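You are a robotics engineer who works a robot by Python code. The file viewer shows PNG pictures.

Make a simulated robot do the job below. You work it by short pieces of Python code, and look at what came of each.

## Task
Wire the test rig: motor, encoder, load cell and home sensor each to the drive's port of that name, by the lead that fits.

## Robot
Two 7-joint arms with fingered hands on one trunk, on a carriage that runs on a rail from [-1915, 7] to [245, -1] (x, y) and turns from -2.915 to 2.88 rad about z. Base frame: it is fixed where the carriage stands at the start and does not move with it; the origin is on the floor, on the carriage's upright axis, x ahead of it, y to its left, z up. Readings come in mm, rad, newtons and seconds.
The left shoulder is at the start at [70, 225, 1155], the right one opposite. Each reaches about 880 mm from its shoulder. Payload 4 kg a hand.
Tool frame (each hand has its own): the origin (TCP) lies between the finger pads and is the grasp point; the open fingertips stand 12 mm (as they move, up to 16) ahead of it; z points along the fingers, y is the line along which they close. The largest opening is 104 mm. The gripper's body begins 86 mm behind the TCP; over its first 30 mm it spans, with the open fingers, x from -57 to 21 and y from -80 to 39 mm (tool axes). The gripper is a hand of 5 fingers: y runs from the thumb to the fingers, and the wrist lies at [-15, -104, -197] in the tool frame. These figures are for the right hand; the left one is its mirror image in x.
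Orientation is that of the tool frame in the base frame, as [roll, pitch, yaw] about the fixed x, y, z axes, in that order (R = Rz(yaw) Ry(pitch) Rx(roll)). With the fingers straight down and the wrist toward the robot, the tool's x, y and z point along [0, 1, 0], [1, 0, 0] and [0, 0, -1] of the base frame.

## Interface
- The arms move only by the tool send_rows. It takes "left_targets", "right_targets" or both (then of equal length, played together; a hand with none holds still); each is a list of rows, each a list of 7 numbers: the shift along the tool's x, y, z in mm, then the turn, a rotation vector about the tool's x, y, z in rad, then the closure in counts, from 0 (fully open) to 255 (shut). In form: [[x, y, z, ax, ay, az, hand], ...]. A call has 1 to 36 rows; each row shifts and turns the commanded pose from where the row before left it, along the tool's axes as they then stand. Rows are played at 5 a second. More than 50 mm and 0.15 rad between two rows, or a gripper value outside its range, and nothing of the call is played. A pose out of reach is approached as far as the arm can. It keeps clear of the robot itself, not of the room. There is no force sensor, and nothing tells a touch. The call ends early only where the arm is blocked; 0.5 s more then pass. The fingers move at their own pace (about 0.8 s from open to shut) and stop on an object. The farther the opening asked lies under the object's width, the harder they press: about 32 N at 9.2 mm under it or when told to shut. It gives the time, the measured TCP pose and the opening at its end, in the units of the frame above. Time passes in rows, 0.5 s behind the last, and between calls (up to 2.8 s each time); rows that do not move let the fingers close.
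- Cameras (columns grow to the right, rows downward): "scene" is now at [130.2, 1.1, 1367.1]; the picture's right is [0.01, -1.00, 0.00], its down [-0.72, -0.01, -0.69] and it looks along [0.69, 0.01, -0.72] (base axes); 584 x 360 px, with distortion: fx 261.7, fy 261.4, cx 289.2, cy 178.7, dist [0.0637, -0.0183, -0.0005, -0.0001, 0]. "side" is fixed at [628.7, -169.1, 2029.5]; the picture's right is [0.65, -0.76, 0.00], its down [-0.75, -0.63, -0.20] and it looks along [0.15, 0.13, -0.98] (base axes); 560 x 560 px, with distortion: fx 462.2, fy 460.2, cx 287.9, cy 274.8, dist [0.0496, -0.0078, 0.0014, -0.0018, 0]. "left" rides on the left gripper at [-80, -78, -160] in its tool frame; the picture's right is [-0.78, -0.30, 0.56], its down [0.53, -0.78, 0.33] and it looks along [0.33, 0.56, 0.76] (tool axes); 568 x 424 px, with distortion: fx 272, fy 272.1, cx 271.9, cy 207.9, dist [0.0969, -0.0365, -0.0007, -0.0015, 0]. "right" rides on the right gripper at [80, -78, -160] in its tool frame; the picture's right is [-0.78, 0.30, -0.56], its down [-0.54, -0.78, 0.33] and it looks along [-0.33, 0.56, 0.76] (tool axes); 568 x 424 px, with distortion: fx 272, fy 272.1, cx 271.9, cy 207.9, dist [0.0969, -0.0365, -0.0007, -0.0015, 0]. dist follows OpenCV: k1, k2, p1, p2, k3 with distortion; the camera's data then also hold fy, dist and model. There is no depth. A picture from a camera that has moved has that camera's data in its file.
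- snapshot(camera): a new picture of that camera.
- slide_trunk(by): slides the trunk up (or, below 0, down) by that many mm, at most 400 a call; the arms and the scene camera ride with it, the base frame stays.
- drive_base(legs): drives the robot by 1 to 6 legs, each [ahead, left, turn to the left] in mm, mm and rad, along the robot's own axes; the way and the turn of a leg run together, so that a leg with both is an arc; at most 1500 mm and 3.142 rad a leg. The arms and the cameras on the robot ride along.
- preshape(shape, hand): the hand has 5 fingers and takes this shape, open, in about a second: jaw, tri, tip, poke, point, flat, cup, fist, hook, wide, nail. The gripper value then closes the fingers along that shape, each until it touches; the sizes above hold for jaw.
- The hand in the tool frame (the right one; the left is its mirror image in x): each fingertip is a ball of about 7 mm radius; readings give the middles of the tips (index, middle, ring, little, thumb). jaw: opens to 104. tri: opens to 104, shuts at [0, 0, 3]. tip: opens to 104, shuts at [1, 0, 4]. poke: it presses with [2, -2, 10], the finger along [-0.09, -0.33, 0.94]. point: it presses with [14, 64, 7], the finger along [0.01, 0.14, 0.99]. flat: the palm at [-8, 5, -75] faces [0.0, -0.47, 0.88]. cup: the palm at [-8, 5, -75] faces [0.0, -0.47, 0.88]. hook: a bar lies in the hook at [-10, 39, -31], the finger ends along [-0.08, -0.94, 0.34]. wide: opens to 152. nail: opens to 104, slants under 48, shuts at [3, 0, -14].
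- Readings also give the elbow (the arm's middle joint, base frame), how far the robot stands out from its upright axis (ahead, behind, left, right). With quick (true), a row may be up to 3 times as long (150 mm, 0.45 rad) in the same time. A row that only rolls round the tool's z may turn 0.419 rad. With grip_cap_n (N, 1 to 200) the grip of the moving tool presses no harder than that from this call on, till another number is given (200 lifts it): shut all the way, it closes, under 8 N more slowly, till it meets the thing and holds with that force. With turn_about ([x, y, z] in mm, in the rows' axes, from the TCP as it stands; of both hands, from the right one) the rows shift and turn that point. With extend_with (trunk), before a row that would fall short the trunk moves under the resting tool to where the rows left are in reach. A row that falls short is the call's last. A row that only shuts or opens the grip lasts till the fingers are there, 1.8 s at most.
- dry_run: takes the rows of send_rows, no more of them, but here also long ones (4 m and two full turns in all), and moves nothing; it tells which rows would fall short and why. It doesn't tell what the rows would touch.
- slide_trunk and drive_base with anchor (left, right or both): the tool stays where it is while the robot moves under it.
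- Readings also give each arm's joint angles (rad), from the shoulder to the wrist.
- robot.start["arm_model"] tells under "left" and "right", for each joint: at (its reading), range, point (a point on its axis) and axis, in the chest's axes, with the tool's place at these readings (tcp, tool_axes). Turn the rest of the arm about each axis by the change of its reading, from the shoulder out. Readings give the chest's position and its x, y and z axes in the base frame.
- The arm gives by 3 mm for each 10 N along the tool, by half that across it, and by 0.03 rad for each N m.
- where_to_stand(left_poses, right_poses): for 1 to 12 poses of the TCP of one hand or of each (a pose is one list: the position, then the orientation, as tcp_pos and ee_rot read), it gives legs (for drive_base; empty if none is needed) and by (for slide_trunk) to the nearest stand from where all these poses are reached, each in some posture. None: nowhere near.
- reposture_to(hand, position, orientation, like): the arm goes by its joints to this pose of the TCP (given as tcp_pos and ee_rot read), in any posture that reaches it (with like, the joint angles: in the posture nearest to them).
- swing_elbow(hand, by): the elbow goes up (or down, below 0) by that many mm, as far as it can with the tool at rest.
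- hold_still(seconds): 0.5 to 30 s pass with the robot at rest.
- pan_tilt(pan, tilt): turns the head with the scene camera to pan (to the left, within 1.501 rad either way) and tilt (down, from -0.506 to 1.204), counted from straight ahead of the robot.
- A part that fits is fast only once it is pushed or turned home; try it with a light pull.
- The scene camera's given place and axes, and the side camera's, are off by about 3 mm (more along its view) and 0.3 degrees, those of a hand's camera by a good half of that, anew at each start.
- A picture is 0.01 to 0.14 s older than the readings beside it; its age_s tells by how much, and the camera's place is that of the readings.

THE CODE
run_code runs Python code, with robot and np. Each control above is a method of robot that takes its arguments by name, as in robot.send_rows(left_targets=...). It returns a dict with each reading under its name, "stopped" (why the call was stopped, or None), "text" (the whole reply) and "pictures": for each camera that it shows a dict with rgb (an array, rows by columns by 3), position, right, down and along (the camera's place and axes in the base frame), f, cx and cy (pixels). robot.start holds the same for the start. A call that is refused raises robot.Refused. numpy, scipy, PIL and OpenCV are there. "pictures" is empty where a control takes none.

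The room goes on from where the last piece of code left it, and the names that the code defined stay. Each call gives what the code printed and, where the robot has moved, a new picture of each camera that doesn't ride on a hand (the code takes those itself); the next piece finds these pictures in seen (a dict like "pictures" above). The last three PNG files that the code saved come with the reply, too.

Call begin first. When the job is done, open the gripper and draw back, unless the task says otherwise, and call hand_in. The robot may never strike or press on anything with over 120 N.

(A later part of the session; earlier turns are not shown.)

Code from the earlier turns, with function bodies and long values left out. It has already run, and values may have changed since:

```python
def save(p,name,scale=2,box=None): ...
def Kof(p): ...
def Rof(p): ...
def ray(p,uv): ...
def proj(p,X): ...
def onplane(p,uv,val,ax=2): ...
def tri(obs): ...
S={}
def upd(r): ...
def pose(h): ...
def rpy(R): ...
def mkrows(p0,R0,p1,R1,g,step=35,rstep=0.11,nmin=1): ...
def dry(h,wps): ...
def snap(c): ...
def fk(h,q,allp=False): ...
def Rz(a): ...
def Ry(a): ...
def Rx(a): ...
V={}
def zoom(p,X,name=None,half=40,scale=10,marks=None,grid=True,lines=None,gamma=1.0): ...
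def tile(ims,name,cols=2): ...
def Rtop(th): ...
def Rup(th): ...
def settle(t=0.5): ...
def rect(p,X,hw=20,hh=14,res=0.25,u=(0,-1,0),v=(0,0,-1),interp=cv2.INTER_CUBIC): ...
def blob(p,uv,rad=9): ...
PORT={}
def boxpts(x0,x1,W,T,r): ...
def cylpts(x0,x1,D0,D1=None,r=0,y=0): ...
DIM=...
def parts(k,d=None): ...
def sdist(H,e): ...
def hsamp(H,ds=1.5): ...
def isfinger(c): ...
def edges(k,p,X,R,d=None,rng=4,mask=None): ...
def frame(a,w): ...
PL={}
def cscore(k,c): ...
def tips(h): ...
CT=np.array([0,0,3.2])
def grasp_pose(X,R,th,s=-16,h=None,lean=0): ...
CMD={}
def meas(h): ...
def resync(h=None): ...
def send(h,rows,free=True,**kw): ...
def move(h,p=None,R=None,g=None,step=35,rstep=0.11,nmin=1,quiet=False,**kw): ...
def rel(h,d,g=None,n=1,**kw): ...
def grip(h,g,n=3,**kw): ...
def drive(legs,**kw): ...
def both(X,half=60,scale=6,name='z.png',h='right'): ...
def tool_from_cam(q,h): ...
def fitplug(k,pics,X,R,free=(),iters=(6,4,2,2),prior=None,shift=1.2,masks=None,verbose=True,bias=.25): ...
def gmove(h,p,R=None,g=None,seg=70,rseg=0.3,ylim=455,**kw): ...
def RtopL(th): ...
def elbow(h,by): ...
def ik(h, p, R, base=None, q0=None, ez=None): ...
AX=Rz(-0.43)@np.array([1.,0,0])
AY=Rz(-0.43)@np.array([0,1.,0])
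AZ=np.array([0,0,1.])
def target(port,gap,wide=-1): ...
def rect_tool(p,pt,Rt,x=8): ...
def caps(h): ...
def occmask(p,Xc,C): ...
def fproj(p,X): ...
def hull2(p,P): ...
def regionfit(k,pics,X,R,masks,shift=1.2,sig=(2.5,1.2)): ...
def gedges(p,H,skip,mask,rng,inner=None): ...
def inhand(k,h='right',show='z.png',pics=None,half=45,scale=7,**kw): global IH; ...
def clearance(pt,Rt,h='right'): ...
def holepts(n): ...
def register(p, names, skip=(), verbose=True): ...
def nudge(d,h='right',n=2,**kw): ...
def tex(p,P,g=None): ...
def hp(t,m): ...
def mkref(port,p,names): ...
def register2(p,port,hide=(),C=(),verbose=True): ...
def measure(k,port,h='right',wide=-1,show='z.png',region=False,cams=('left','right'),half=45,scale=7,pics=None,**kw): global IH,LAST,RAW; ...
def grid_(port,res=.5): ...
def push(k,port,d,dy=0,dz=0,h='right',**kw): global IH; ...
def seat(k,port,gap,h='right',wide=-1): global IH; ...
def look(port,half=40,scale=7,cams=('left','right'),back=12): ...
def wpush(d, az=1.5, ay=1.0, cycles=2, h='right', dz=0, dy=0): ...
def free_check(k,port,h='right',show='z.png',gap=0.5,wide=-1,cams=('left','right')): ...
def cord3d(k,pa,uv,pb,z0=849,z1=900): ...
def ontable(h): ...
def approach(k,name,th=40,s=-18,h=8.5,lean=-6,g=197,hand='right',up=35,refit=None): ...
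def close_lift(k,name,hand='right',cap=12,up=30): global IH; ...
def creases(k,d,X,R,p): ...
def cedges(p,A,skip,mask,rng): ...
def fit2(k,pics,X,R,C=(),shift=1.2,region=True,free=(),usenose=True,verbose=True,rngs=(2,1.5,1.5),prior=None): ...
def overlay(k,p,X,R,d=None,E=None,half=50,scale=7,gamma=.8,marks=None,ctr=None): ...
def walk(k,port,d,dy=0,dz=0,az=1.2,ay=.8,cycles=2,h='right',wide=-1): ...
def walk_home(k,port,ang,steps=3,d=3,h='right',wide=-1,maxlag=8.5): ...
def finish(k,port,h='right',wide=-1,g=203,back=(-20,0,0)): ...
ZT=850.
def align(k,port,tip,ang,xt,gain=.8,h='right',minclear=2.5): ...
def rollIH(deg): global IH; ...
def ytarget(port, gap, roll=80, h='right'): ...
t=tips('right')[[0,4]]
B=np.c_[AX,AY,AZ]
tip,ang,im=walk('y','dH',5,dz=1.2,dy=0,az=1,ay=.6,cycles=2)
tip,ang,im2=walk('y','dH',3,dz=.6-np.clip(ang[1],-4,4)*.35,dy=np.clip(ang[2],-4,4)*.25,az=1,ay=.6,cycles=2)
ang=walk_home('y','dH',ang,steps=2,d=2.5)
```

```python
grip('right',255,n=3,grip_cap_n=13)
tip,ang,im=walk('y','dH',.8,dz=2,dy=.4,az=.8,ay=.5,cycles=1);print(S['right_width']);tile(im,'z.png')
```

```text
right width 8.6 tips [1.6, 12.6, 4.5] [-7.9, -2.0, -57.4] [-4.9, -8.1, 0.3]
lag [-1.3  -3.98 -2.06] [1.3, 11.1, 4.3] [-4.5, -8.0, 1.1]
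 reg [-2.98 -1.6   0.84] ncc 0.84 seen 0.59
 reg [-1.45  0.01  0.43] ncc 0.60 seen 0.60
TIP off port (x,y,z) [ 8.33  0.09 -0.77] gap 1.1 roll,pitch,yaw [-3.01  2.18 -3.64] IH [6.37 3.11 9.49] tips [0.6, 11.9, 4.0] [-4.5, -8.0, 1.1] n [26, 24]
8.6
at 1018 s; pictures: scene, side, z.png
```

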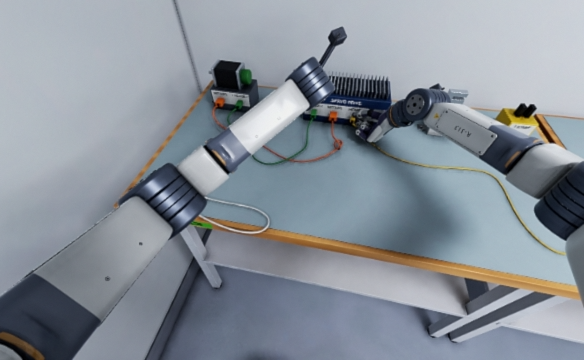

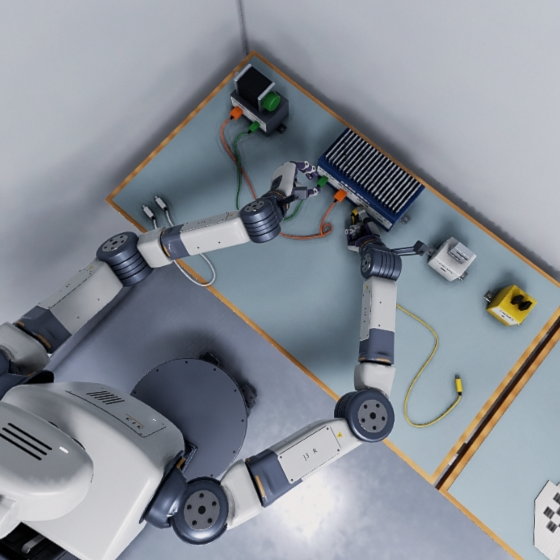

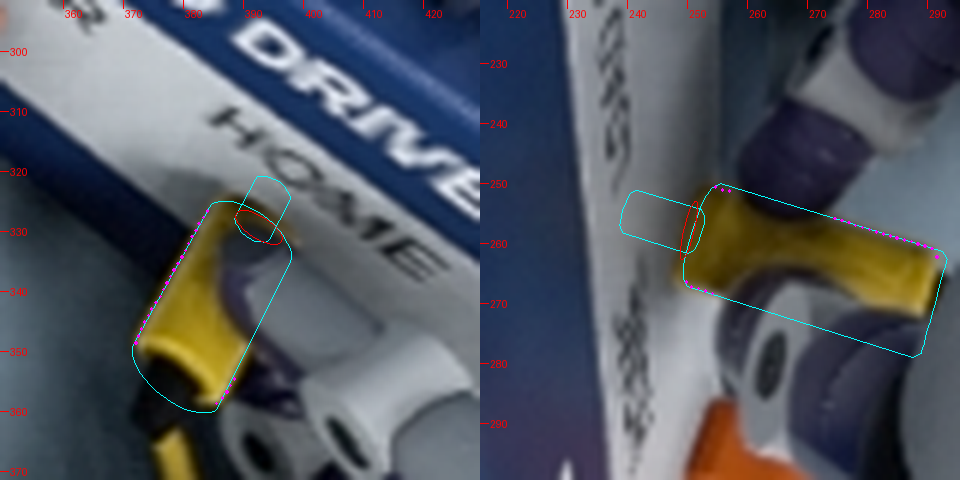

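```python
nudge((-2,-1.5,-1.5),n=2,quiet=True)
grip('right',205,n=4)
nudge((-14,-14,0),n=4,quiet=True)
X,R,ims=free_check('y','dH')
```

```text
right width 21.2 tips [-0.2, 17.9, 3.2] [-9.4, -3.4, -48.0] [-0.4, -18.4, 3.2]
 reg [-2.39 -1.9   1.01] ncc 0.86 seen 0.73
 reg [-1.39  0.61  0.06] ncc 0.68 seen 0.70
dH free gap -0.38 off [ 0.17 -0.07] ang [-1.8   1.28 -3.21]
at 1021 s; pictures: scene, side, z.png
```

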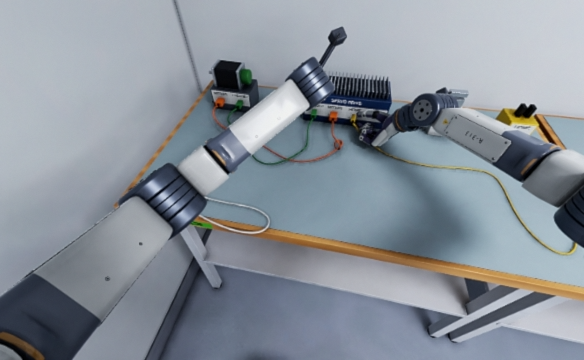

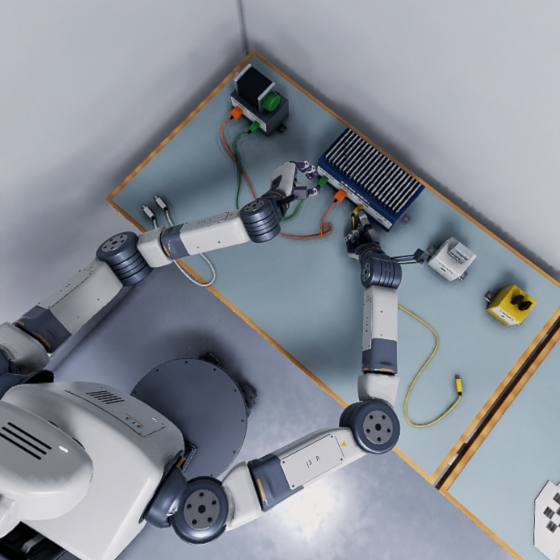

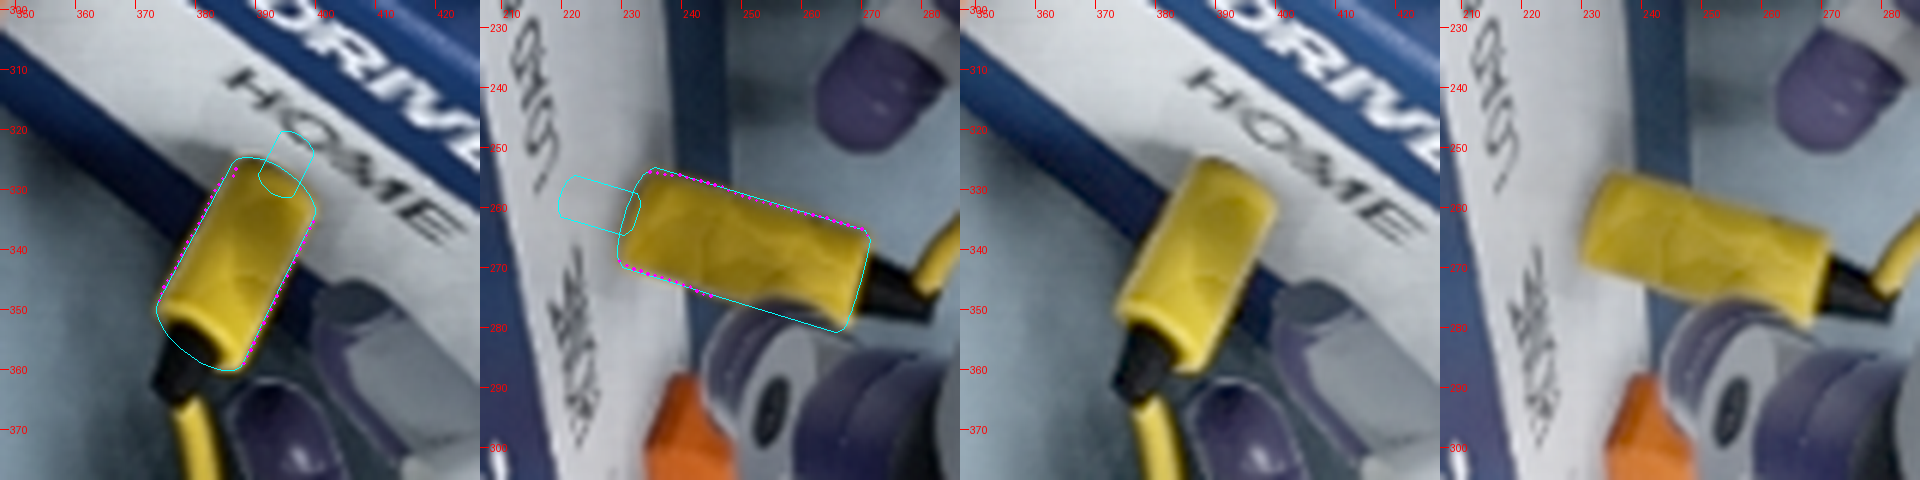

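```python
def goto_pinch(port,off,h='right',step=5):
    pt,Rt=CMD[h];c=PORT[port]+np.c_[AX,AY,AZ]@np.array(off,float);move(h,c-Rt@CT,None,step=step,free=False,quiet=True)
goto_pinch('dH',(-21,1,.3))
t=tips('right')[[0,4]];print((t-PORT['dH'])@B)
grip('right',255,n=4,grip_cap_n=12)
wpush(3,az=.6,ay=.5,cycles=1,dy=-.9,dz=.3)
seat('y','dH',0);tip,ang,im=measure('y','dH',half=40,scale=6,region=True,usenose=False,show=None)
ims=finish('y','dH',back=(-12,-13,1),g=205);tile(im+ims[:2],'z.png',4)
```

```text
[[-21.82  -2.64 -16.66]
 [-20.42   3.62  19.07]]
right width 12.0 tips [1.3, 12.9, 2.7] [-8.6, -3.6, -54.5] [-0.3, -8.7, 2.4]
lag [-2.29  0.28  0.97] [1.2, 13.7, 4.1] [-0.5, -8.0, 1.6]
 reg [-3.46 -1.8   1.57] ncc 0.87 seen 0.68
 reg [-1.54  1.02  0.26] ncc 0.69 seen 0.61
TIP off port (x,y,z) [ 9.1  -0.67 -0.24] gap 0.4 roll,pitch,yaw [-0.55  0.65 -4.05] IH [14.3   0.02 13.52] tips [1.2, 13.7, 4.1] [-0.5, -8.0, 1.6] n [18, 47]
lag [-4.49  0.28 -0.93] [1.2, 13.7, 4.1] [-0.6, -8.2, 1.8]
right width 10.0 tips [0.8, 14.9, 4.3] [-8.2, -3.2, -57.0] [-1.0, -9.3, 2.0]
right at [1045.7  -45.2  893.3] err [1.2  0.56 0.32] rot err 0.004 w 9.0 elbow [652.5, -350.0, 1070.1]
right width 21.6 tips [0.8, 17.4, 4.1] [-8.9, -3.4, -47.3] [-0.6, -17.5, 3.7]
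 reg [-1.3 -0.9  1.4] ncc 0.87 seen 0.80
 reg [-0.5   0.66 -0.07] ncc 0.75 seen 0.72
dH free gap -0.19 off [ 0.21 -0.08] ang [-2.4   0.5  -2.54]
at 1035 s; pictures: scene, side, z.png
```

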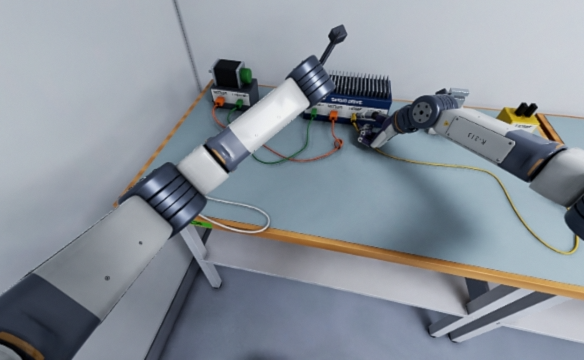

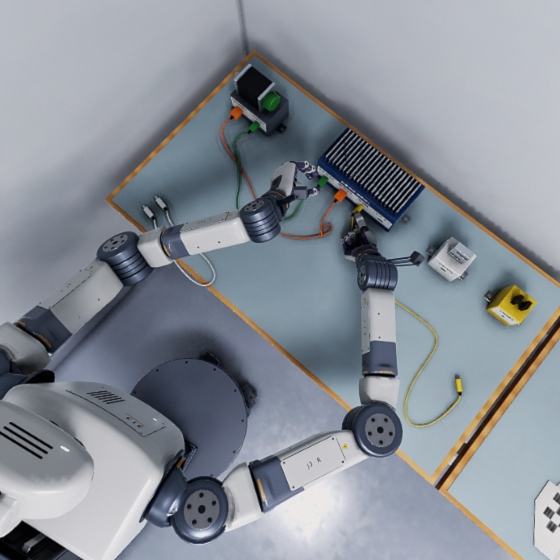

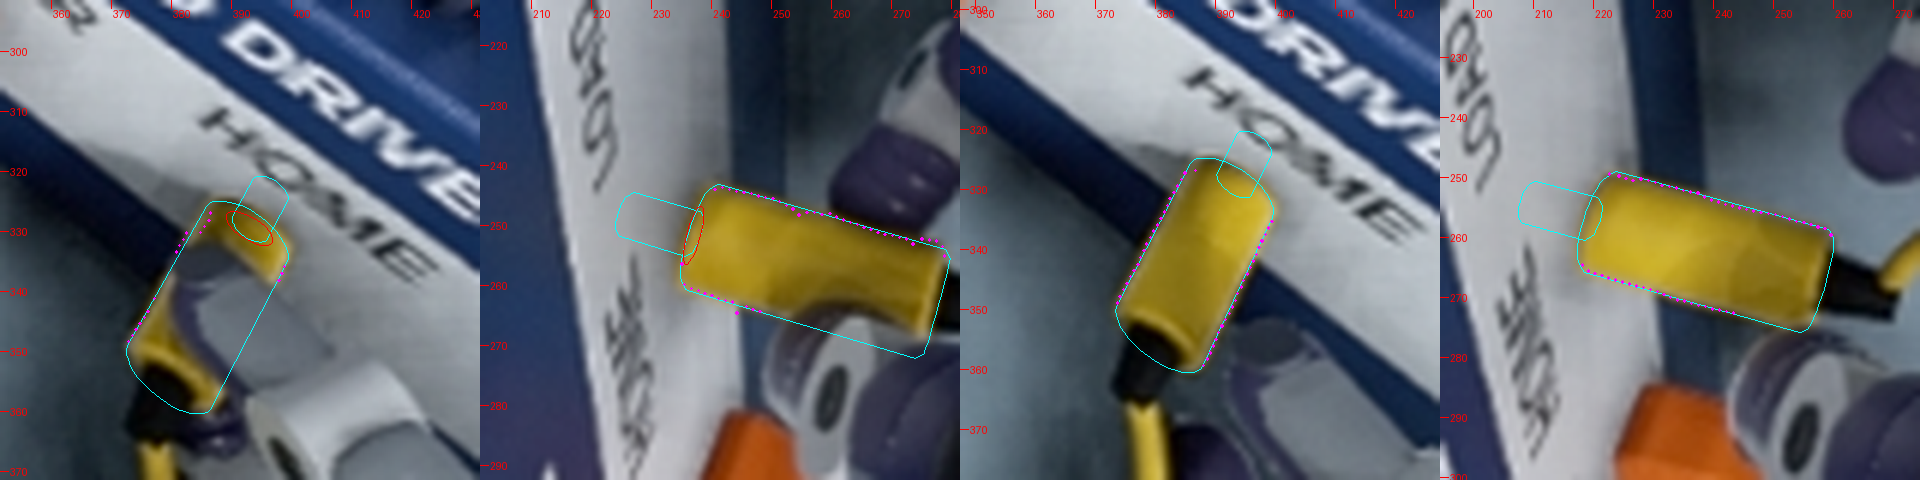

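```python
nudge((3,-18,8),n=3,quiet=True);nudge((-8,-15,22),n=3,quiet=True)
settle();V['l']=snap('left')
gmove('right',CMD['right'][0]+[-50,-10,70],None)
save(V['l'],'a.png',2);save(snap('side'),'b.png',3,box=(100,20,560,450))
```

```text
right at [ 978.7 -101.6  994.5] err [1.55 0.03 0.52] rot err 0.006 w 21.6 elbow [607.3, -436.4, 1120.7]
at 1039 s; pictures: scene, side, a.png, b.png
```

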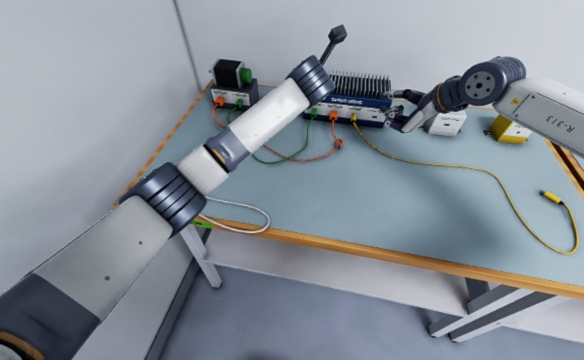

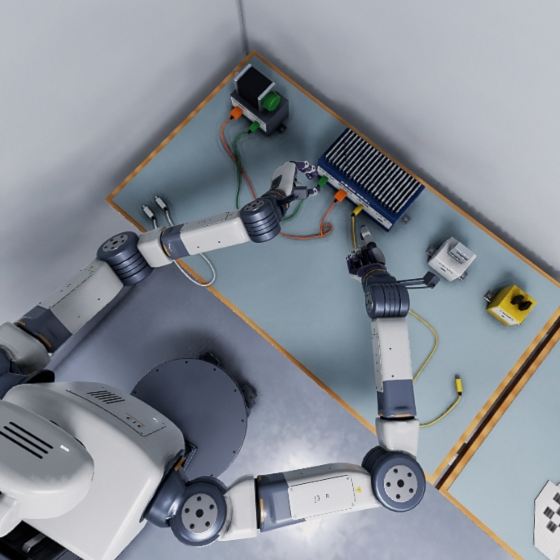

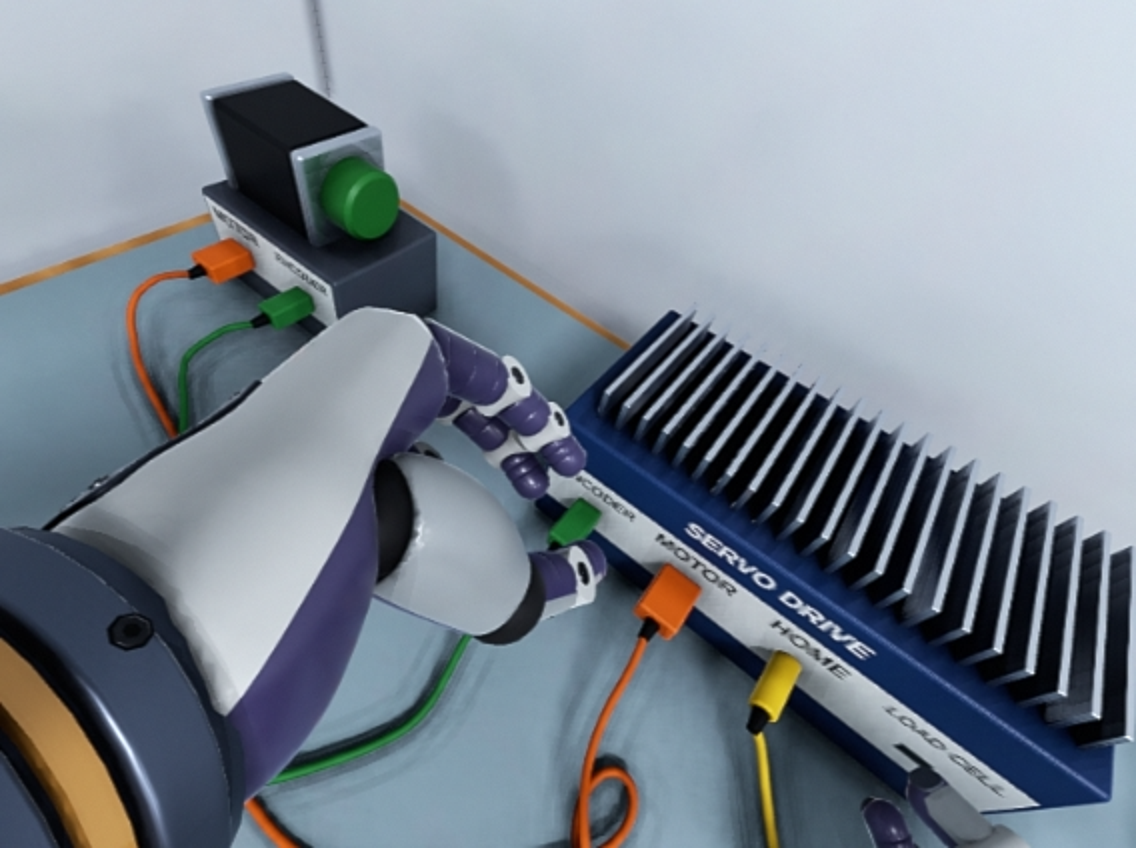

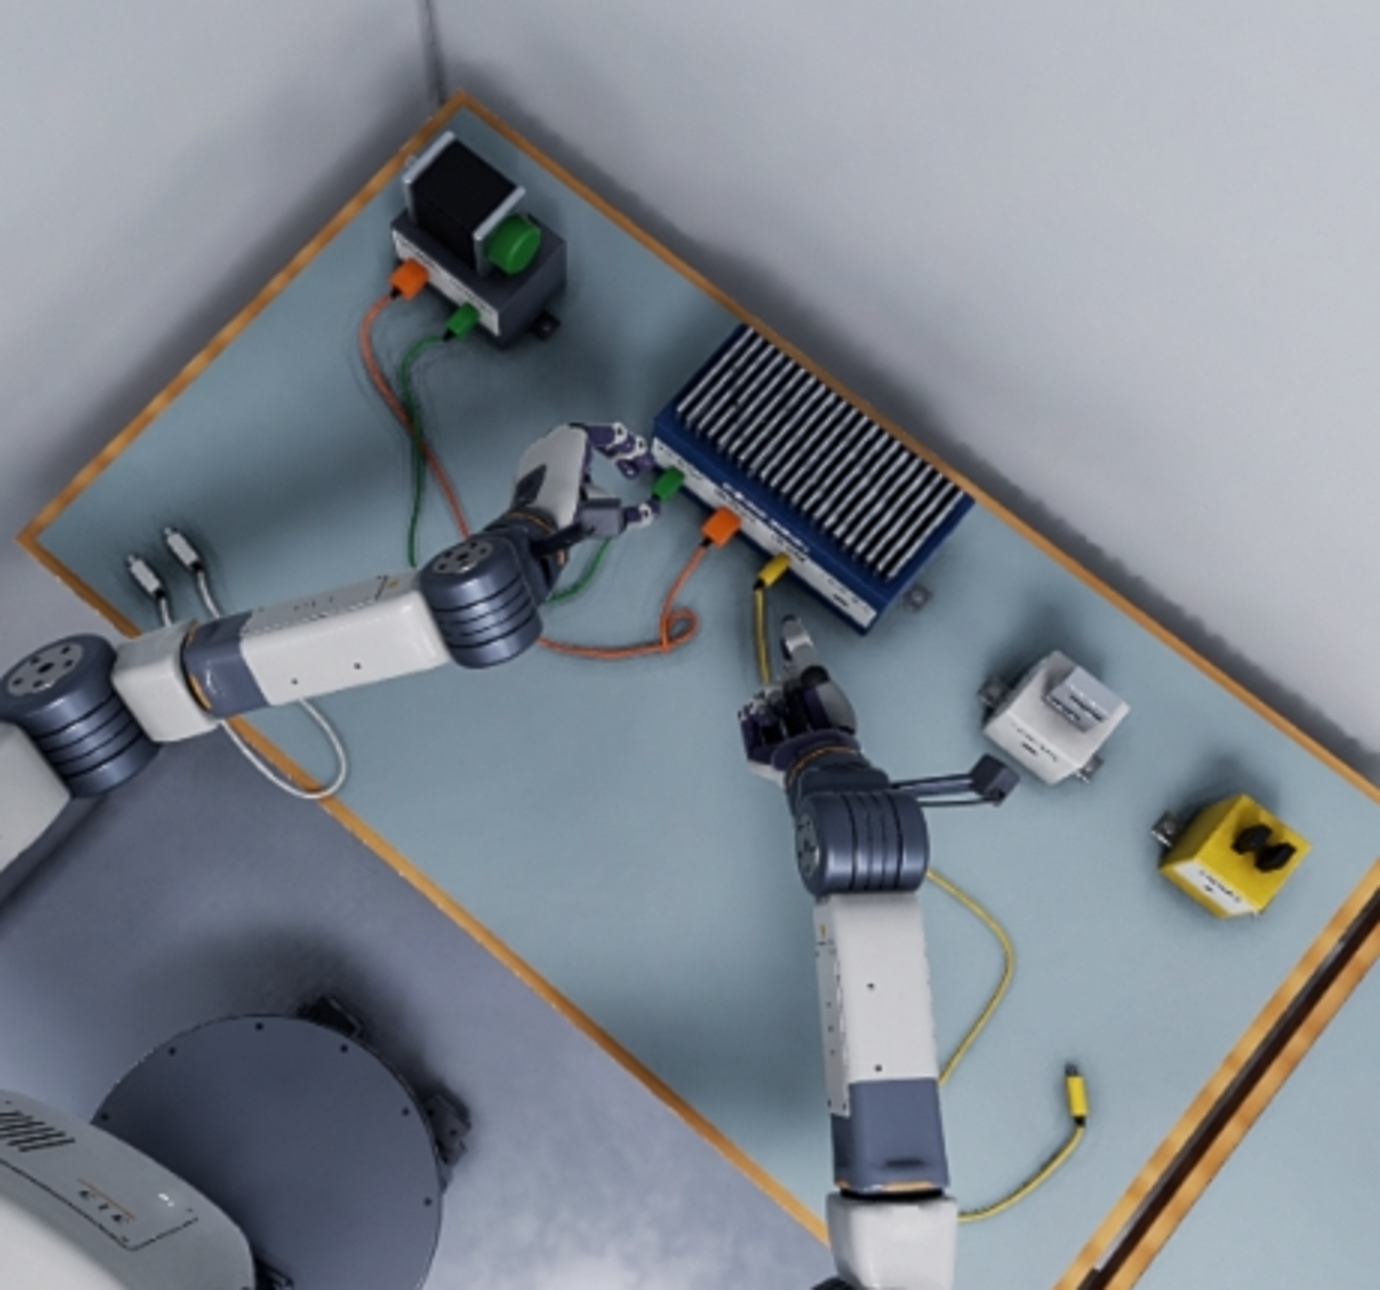

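```python
pts=[(70,593),(78,640),(105,690),(150,750),(195,788),(225,796),(250,780),(252,750),(230,712),(185,675),(140,635),(115,598),(108,570)]
P=np.array([onplane(V['s'],(130+u/3,20+v/3),ZT+3) for u,v in pts]);print(P.round(0),np.linalg.norm(np.diff(P,axis=0),axis=1).sum())
X,R=PL['wA'];pg,Rg=grasp_pose(X,R,37,-17,ZT+9,-7)
for b in (None,(243,22,S['chest position'][2])):
    print(ik('right',pg,Rg,base=b))
for p in ([900,330,1300],[850,350,1380]):
    print(ik('left',np.array(p),RtopL(70)),ik('left',np.array(p),RtopL(45)))
```

```text
[[703. 361. 853.]
 [676. 326. 853.]
 [658. 277. 853.]
 [644. 211. 853.]
 [644. 158. 853.]
 [655. 134. 853.]
 [680. 127. 853.]
 [701. 143. 853.]
 [714. 181. 853.]
 [713. 233. 853.]
 [715. 288. 853.]
 [725. 328. 853.]
 [741. 351. 853.]] 511.5194221041453
(array([ 1.53, -0.34, -2.03,  1.37, -2.57,  1.24, -0.44]), np.float64(0.00038647705621818634), array([ 638.15,  -18.93, 1132.87]), array([561.59, 260.81, 996.24]))
(array([ 1.54, -0.12, -2.03,  1.55, -2.6 ,  1.36, -0.36]), np.float64(0.00038760647662114834), array([ 680.49,   -2.07, 1136.04]), array([561.59, 260.82, 996.25]))
(array([ 1.37,  0.28, -0.61,  1.63, -0.09, -1.81,  2.05]), np.float64(0.00015075194340364562), array([ 574.24,  378.41, 1106.22]), array([ 709.6 ,  225.44, 1353.32])) (array([ 1.49, -0.03, -0.27,  1.28, -0.39, -1.99,  1.5 ]), np.float64(0.0009180012916225631), array([ 606.7 ,  283.15, 1147.9 ]), array([ 750.01,  225.45, 1428.83]))
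(array([ 1.54,  0.32, -0.56,  1.64,  0.  , -1.94,  1.94]), np.float64(0.00016711371876605507), array([ 571.  ,  392.42, 1162.54]), array([ 659.61,  245.44, 1433.33])) (array([ 1.65, -0.18,  0.04,  1.26, -0.73, -1.99,  1.19]), np.float64(0.0008954700445252447), array([ 607.05,  237.21, 1202.13]), array([ 700.02,  245.47, 1508.86]))
at 1039 s; pictures: none, as the robot has not moved
```

```python
gmove('left',[960,120,1100],Rz(-20)@RtopL(55),rseg=.2)
gmove('left',[900,260,1300],RtopL(75),rseg=.2)
gmove('left',[860,300,1430],RtopL(85),rseg=.2)
print(S['left_joint angles'],S['chest position'])
```

```text
left at [ 960.9  122.5 1100. ] err [0.9 2.5 0. ] rot err 0.003 w 22.2 elbow [587.3, 295.1, 1044.5]
left at [ 900.6  260.3 1299.8] err [ 0.6  0.3 -0.2] rot err 0.006 w 22.2 elbow [586.8, 352.6, 1118.8]
left at [ 861.2  297.6 1429.9] err [ 1.2 -2.4 -0.1] rot err 0.003 w 22.2 elbow [582.1, 368.6, 1175.4]
[1.578, 0.257, -0.653, 1.637, -0.113, -1.819, 2.157] [242.4, -0.4, 1159.1]
at 1047 s; pictures: scene, side
```

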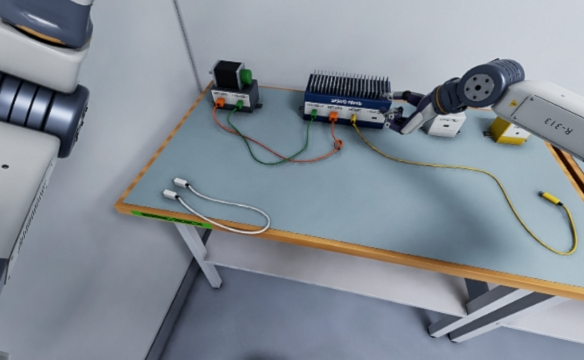

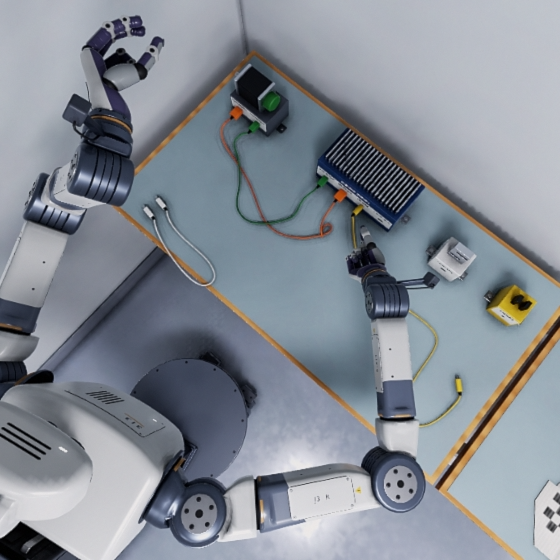

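```python
gmove('left',[900,300,1560],RtopL(100),rseg=.2)
gmove('right',[850,60,1010],Rz(75)@Rtop(25),rseg=.2,g=205)
gmove('right',[745,290,915],Rz(80)@Rtop(30),rseg=.2)
settle();V['w0']=snap('right');print(S['right_joint angles'])
gmove('right',[715,325,905],Rz(85)@Rx(-14)@Rtop(30),rseg=.2)
settle();V['w1']=snap('right')
tile([zoom(V[k],[725,375,858],half=60,scale=6,gamma=.9) for k in('w0','w1')],'z.png')
```

```text
left at [ 900.4  299.8 1559. ] err [ 0.4 -0.2 -1. ] rot err 0.006 w 22.2 elbow [583.2, 327.0, 1249.0]
right at [ 850.6   58.2 1010.5] err [ 0.6 -1.8  0.5] rot err 0.005 w 21.6 elbow [673.9, -325.1, 1207.7]
right at [743.8 290.1 915.2] err [-1.2  0.1  0.2] rot err 0.005 w 21.6 elbow [677.7, -109.0, 1135.3]
[1.511, -0.038, -1.745, 1.581, -2.454, 1.339, -0.796]
right at [717.1 326.5 903.5] err [ 2.1  1.5 -1.5] rot err 0.002 w 21.6 elbow [662.7, -74.2, 1098.9]
at 1064 s; pictures: scene, side, z.png
```

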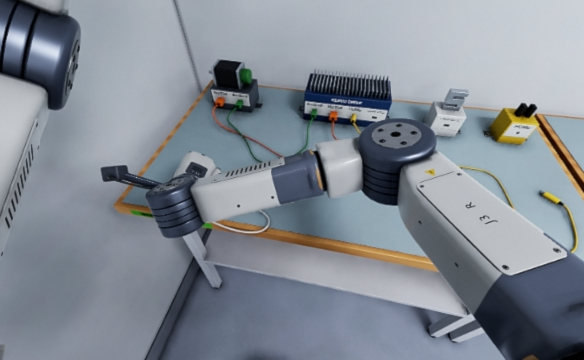

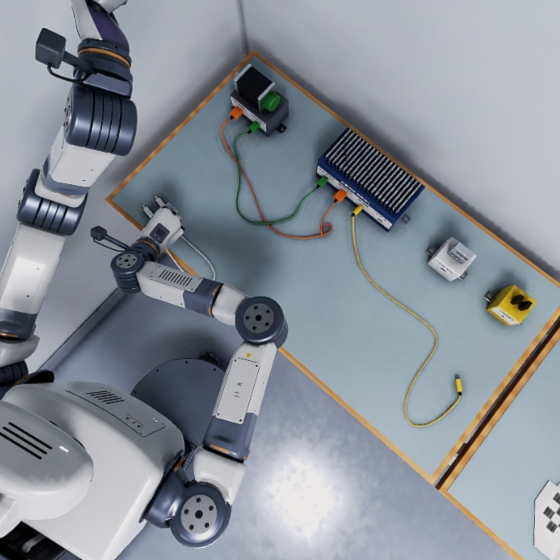

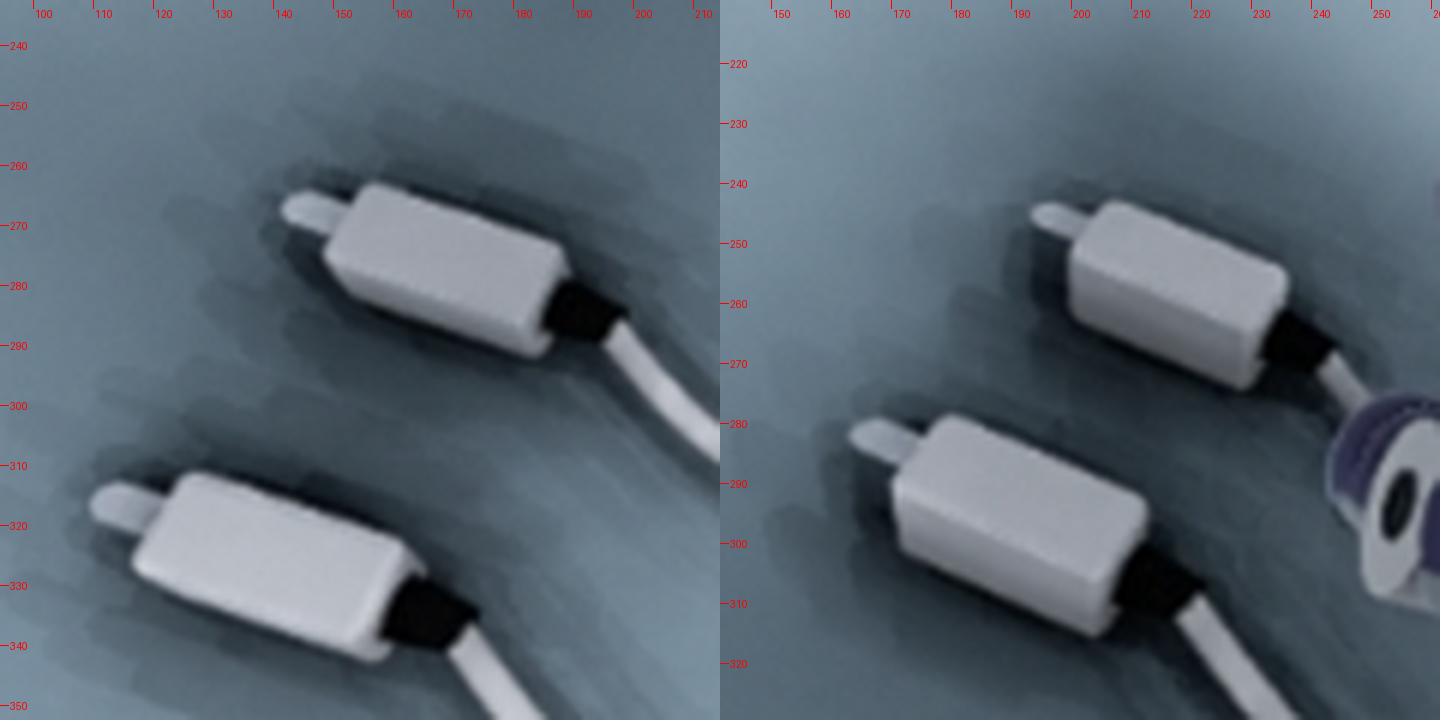

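```python
ims=[]
for nm,ua,ub in (('wB',(152.5,269),(184.5,279)),('wA',(121.5,318.5),(157.5,329))):
    a=onplane(V['w0'],ua,ZT+16);b=onplane(V['w0'],ub,ZT+16);R=frame((a-b)/np.linalg.norm(a-b),np.array([0,0,1.]));a[2]-=8
    X,R,d,pp,E=fit2('w',[V['w0'],V['w1']],a,R,caps('right'),prior=ontable(8),free=('L','W','T'));PL[nm]=(X,R);print(np.degrees(np.arctan2(R[1,0],R[0,0])))
    ims+=[overlay('w',p,X,R,d,e,half=40,scale=7) for p,e in zip(pp,E)]
tile(ims,'z.png');print((PL['wA'][0]-PL['wB'][0])@PL['wB'][1])
```

```text
w X [741.93 381.2  858.73] axis [ 0.19  0.98 -0.01] wide [-0.05  0.02  1.  ] {'L': 29.3, 'W': 16.4, 'T': 12.3} n [[62, 11], [59, 14]] bias [0.14 0.01] sh [1.08 0.95]
79.29936224401165
w X [702.45 387.95 859.11] axis [ 0.19  0.98 -0.01] wide [-0.06  0.03  1.  ] {'L': 29.2, 'W': 16.3, 'T': 12.5} n [[78, 18], [71, 14]] bias [0.06 0.07] sh [1.11 0.94]
79.29812141740813
[ -0.7    2.48 -39.97]
at 1064 s; pictures: z.png
```

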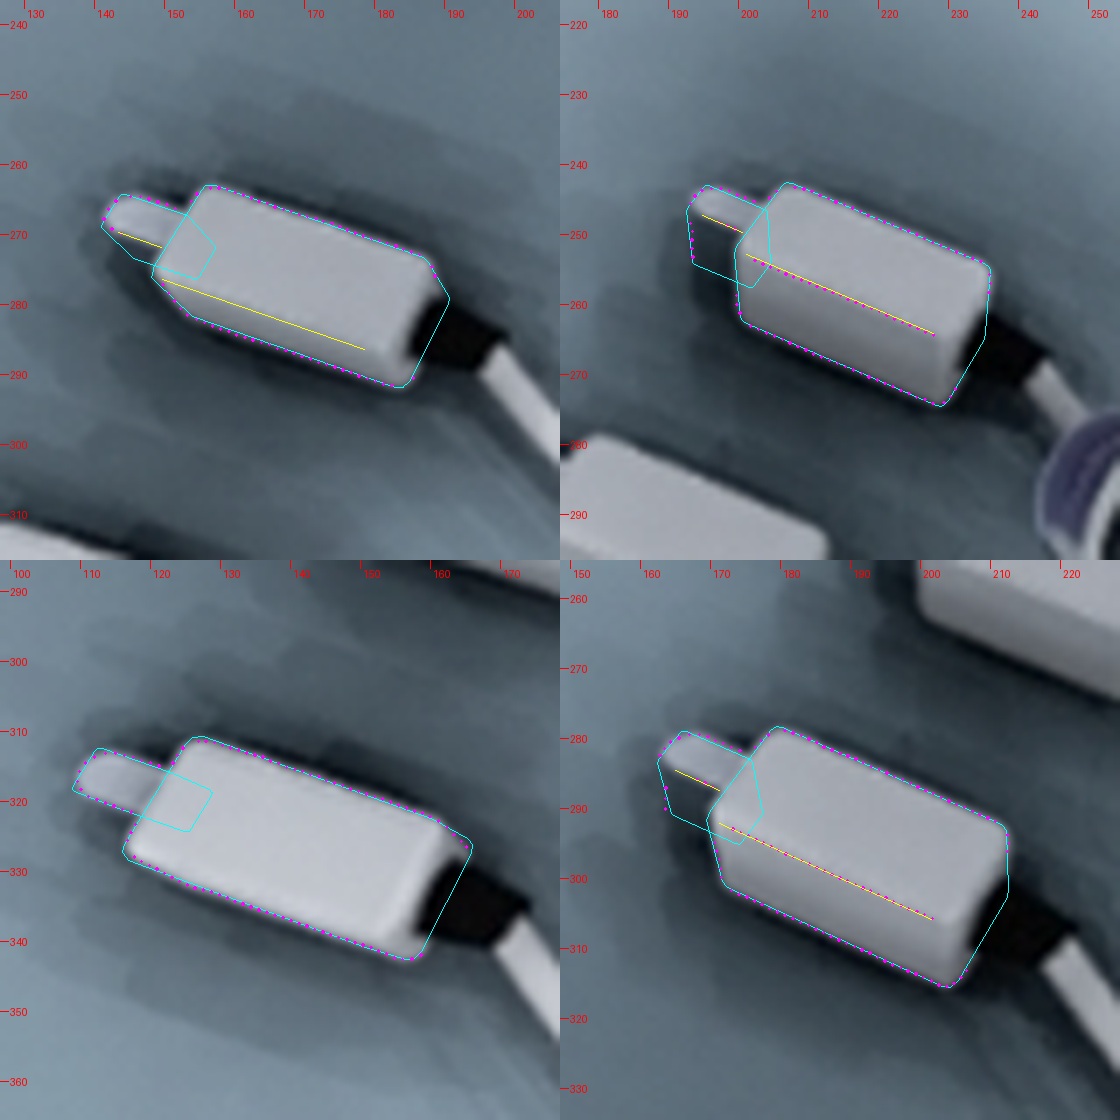

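```python
DIM['w'].update(L=29.3,W=16.2,T=12.3)
im=approach('w','wB',th=25,s=-16,h=11,lean=2,g=205)
X,R,pp,ims=close_lift('w','wB',cap=10,up=30);t=tips('right')[[0,4]];print((t-X)@R)
tile([im]+ims,'z.png')
```

```text
right at [739.7 364.5 898.9] err [0.89 0.37 0.  ] rot err 0.002 w 21.6 elbow [640.1, -34.7, 1085.9]
[1.358, -0.295, -1.578, 1.189, -2.499, 1.395, -1.047]
right at [739.3 364.1 870.5] err [ 0.49 -0.03 -1.4 ] rot err 0.002 w 21.6 elbow [633.8, -31.6, 1075.8]
right at [737.8 363.1 864.2] err [-1.01 -1.03  0.3 ] rot err 0.002 w 21.6 elbow [635.8, -35.2, 1064.8]
tips in plug frame [[-16.08   0.55  16.62]
 [-17.59   3.33 -18.16]] heights [10.33 11.29]
right width 7.9 tips [1.5, 9.4, 4.4] [-9.4, -2.4, -58.4] [-0.5, -11.3, 2.5]
right at [738.1 364.5 894.2] err [-0.71  0.37  0.3 ] rot err 0.002 w 8.1 elbow [638.8, -32.4, 1087.5]
w X [739.93 382.79 890.36] axis [ 0.15  0.99 -0.02] wide [0.03 0.01 1.  ] {} n [[27, 16]] bias [0.05] sh [0.58]
in hand [15.22 -2.08 11.15] axis [ 0.9  -0.03  0.44] wide [ 0.44 -0.01 -0.9 ] tips [1.5, 9.4, 4.4] [0.3, -10.9, 2.6]
[[-15.43   0.18  10.37]
 [-16.67   1.49  -9.97]]
at 1072 s; pictures: scene, side, z.png
```

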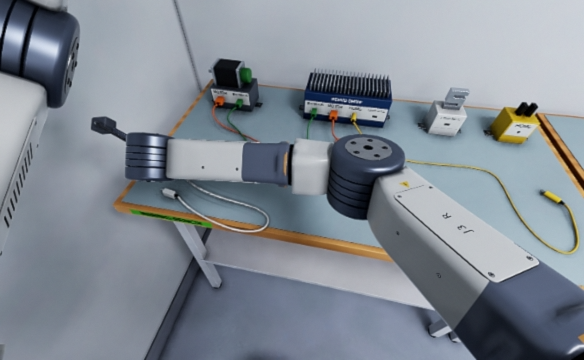

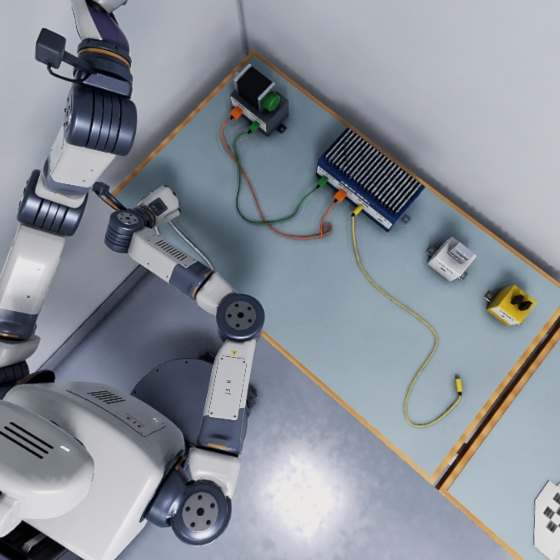

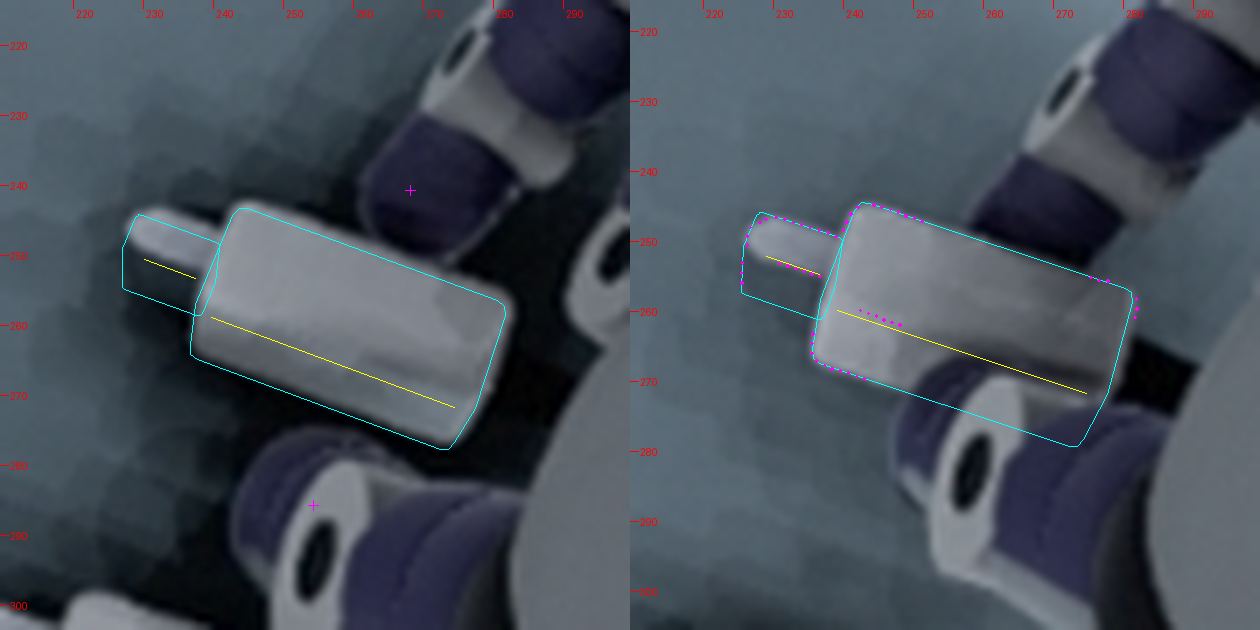

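```python
for p,yaw in (([790,320,940],75),([850,220,960],68),([865,110,960],60)):
    gmove('right',p,Rz(yaw)@Rx(2)@Rtop(25),rseg=.2,step=25)
settle();save(snap('scene'),'a.png',2.2)
```

```text
right at [790.4 320.1 937.6] err [ 0.4  0.1 -2.4] rot err 0.005 w 8.0 elbow [665.5, -66.1, 1115.9]
right at [850.1 220.1 959.9] err [ 0.1  0.1 -0.1] rot err 0.006 w 7.9 elbow [692.1, -152.0, 1132.8]
right at [866.2 109.5 958.8] err [ 1.2 -0.5 -1.2] rot err 0.007 w 7.6 elbow [692.0, -242.6, 1127.4]
at 1079 s; pictures: scene, side, a.png
```

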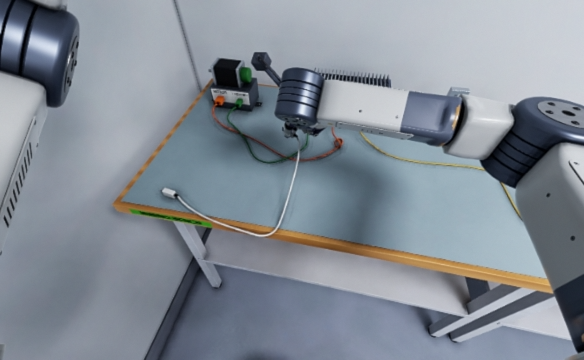

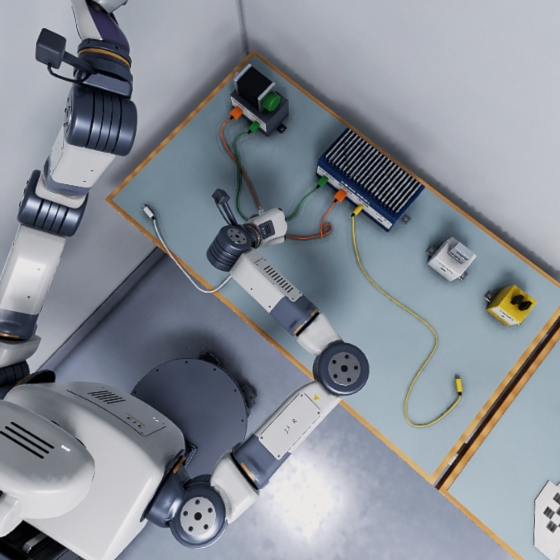

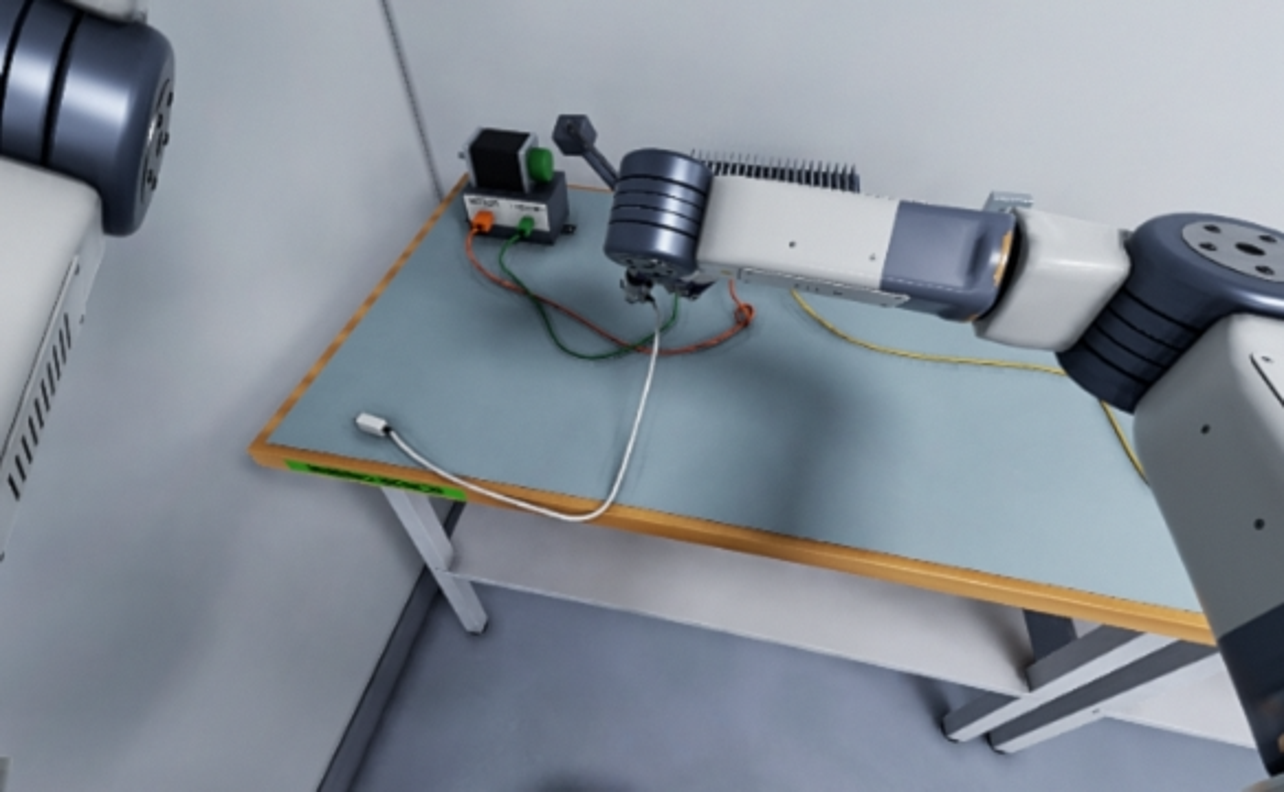

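```python
for p,yaw in (([865,-20,935],52),([835,-80,885],48)):
    gmove('right',p,Rz(yaw)@Rx(2)@Rtop(25),rseg=.2,step=25)
settle();q=snap('right');X,R,pp,ims=inhand('w',pics=[q],show=None,prior=lambda X,R:np.r_[((tips('right')[[0,4]].mean(0)-X)@R[:,2])/.7])
print(R);ims[0].save('z.png');save(snap('scene'),'a.png',2.2)
```

```text
right at [865.9 -20.8 935.9] err [ 0.9 -0.8  0.9] rot err 0.002 w 7.6 elbow [662.3, -352.8, 1115.8]
right at [834.8 -79.6 884.5] err [-0.2  0.4 -0.5] rot err 0.002 w 7.3 elbow [632.4, -398.6, 1097.8]
w X [846.61 -64.56 879.99] axis [ 0.65  0.76 -0.01] wide [ 0.04 -0.02  1.  ] {} n [[30, 23]] bias [0.02] sh [0.24]
in hand [15.31 -1.45 12.62] axis [ 0.9  -0.02  0.43] wide [ 0.43  0.01 -0.9 ] tips [1.5, 9.4, 4.4] [0.1, -11.6, 2.4]
[[ 0.65  0.04  0.75]
 [ 0.76 -0.02 -0.65]
 [-0.01  1.   -0.05]]
at 1084 s; pictures: scene, side, z.png, a.png
```

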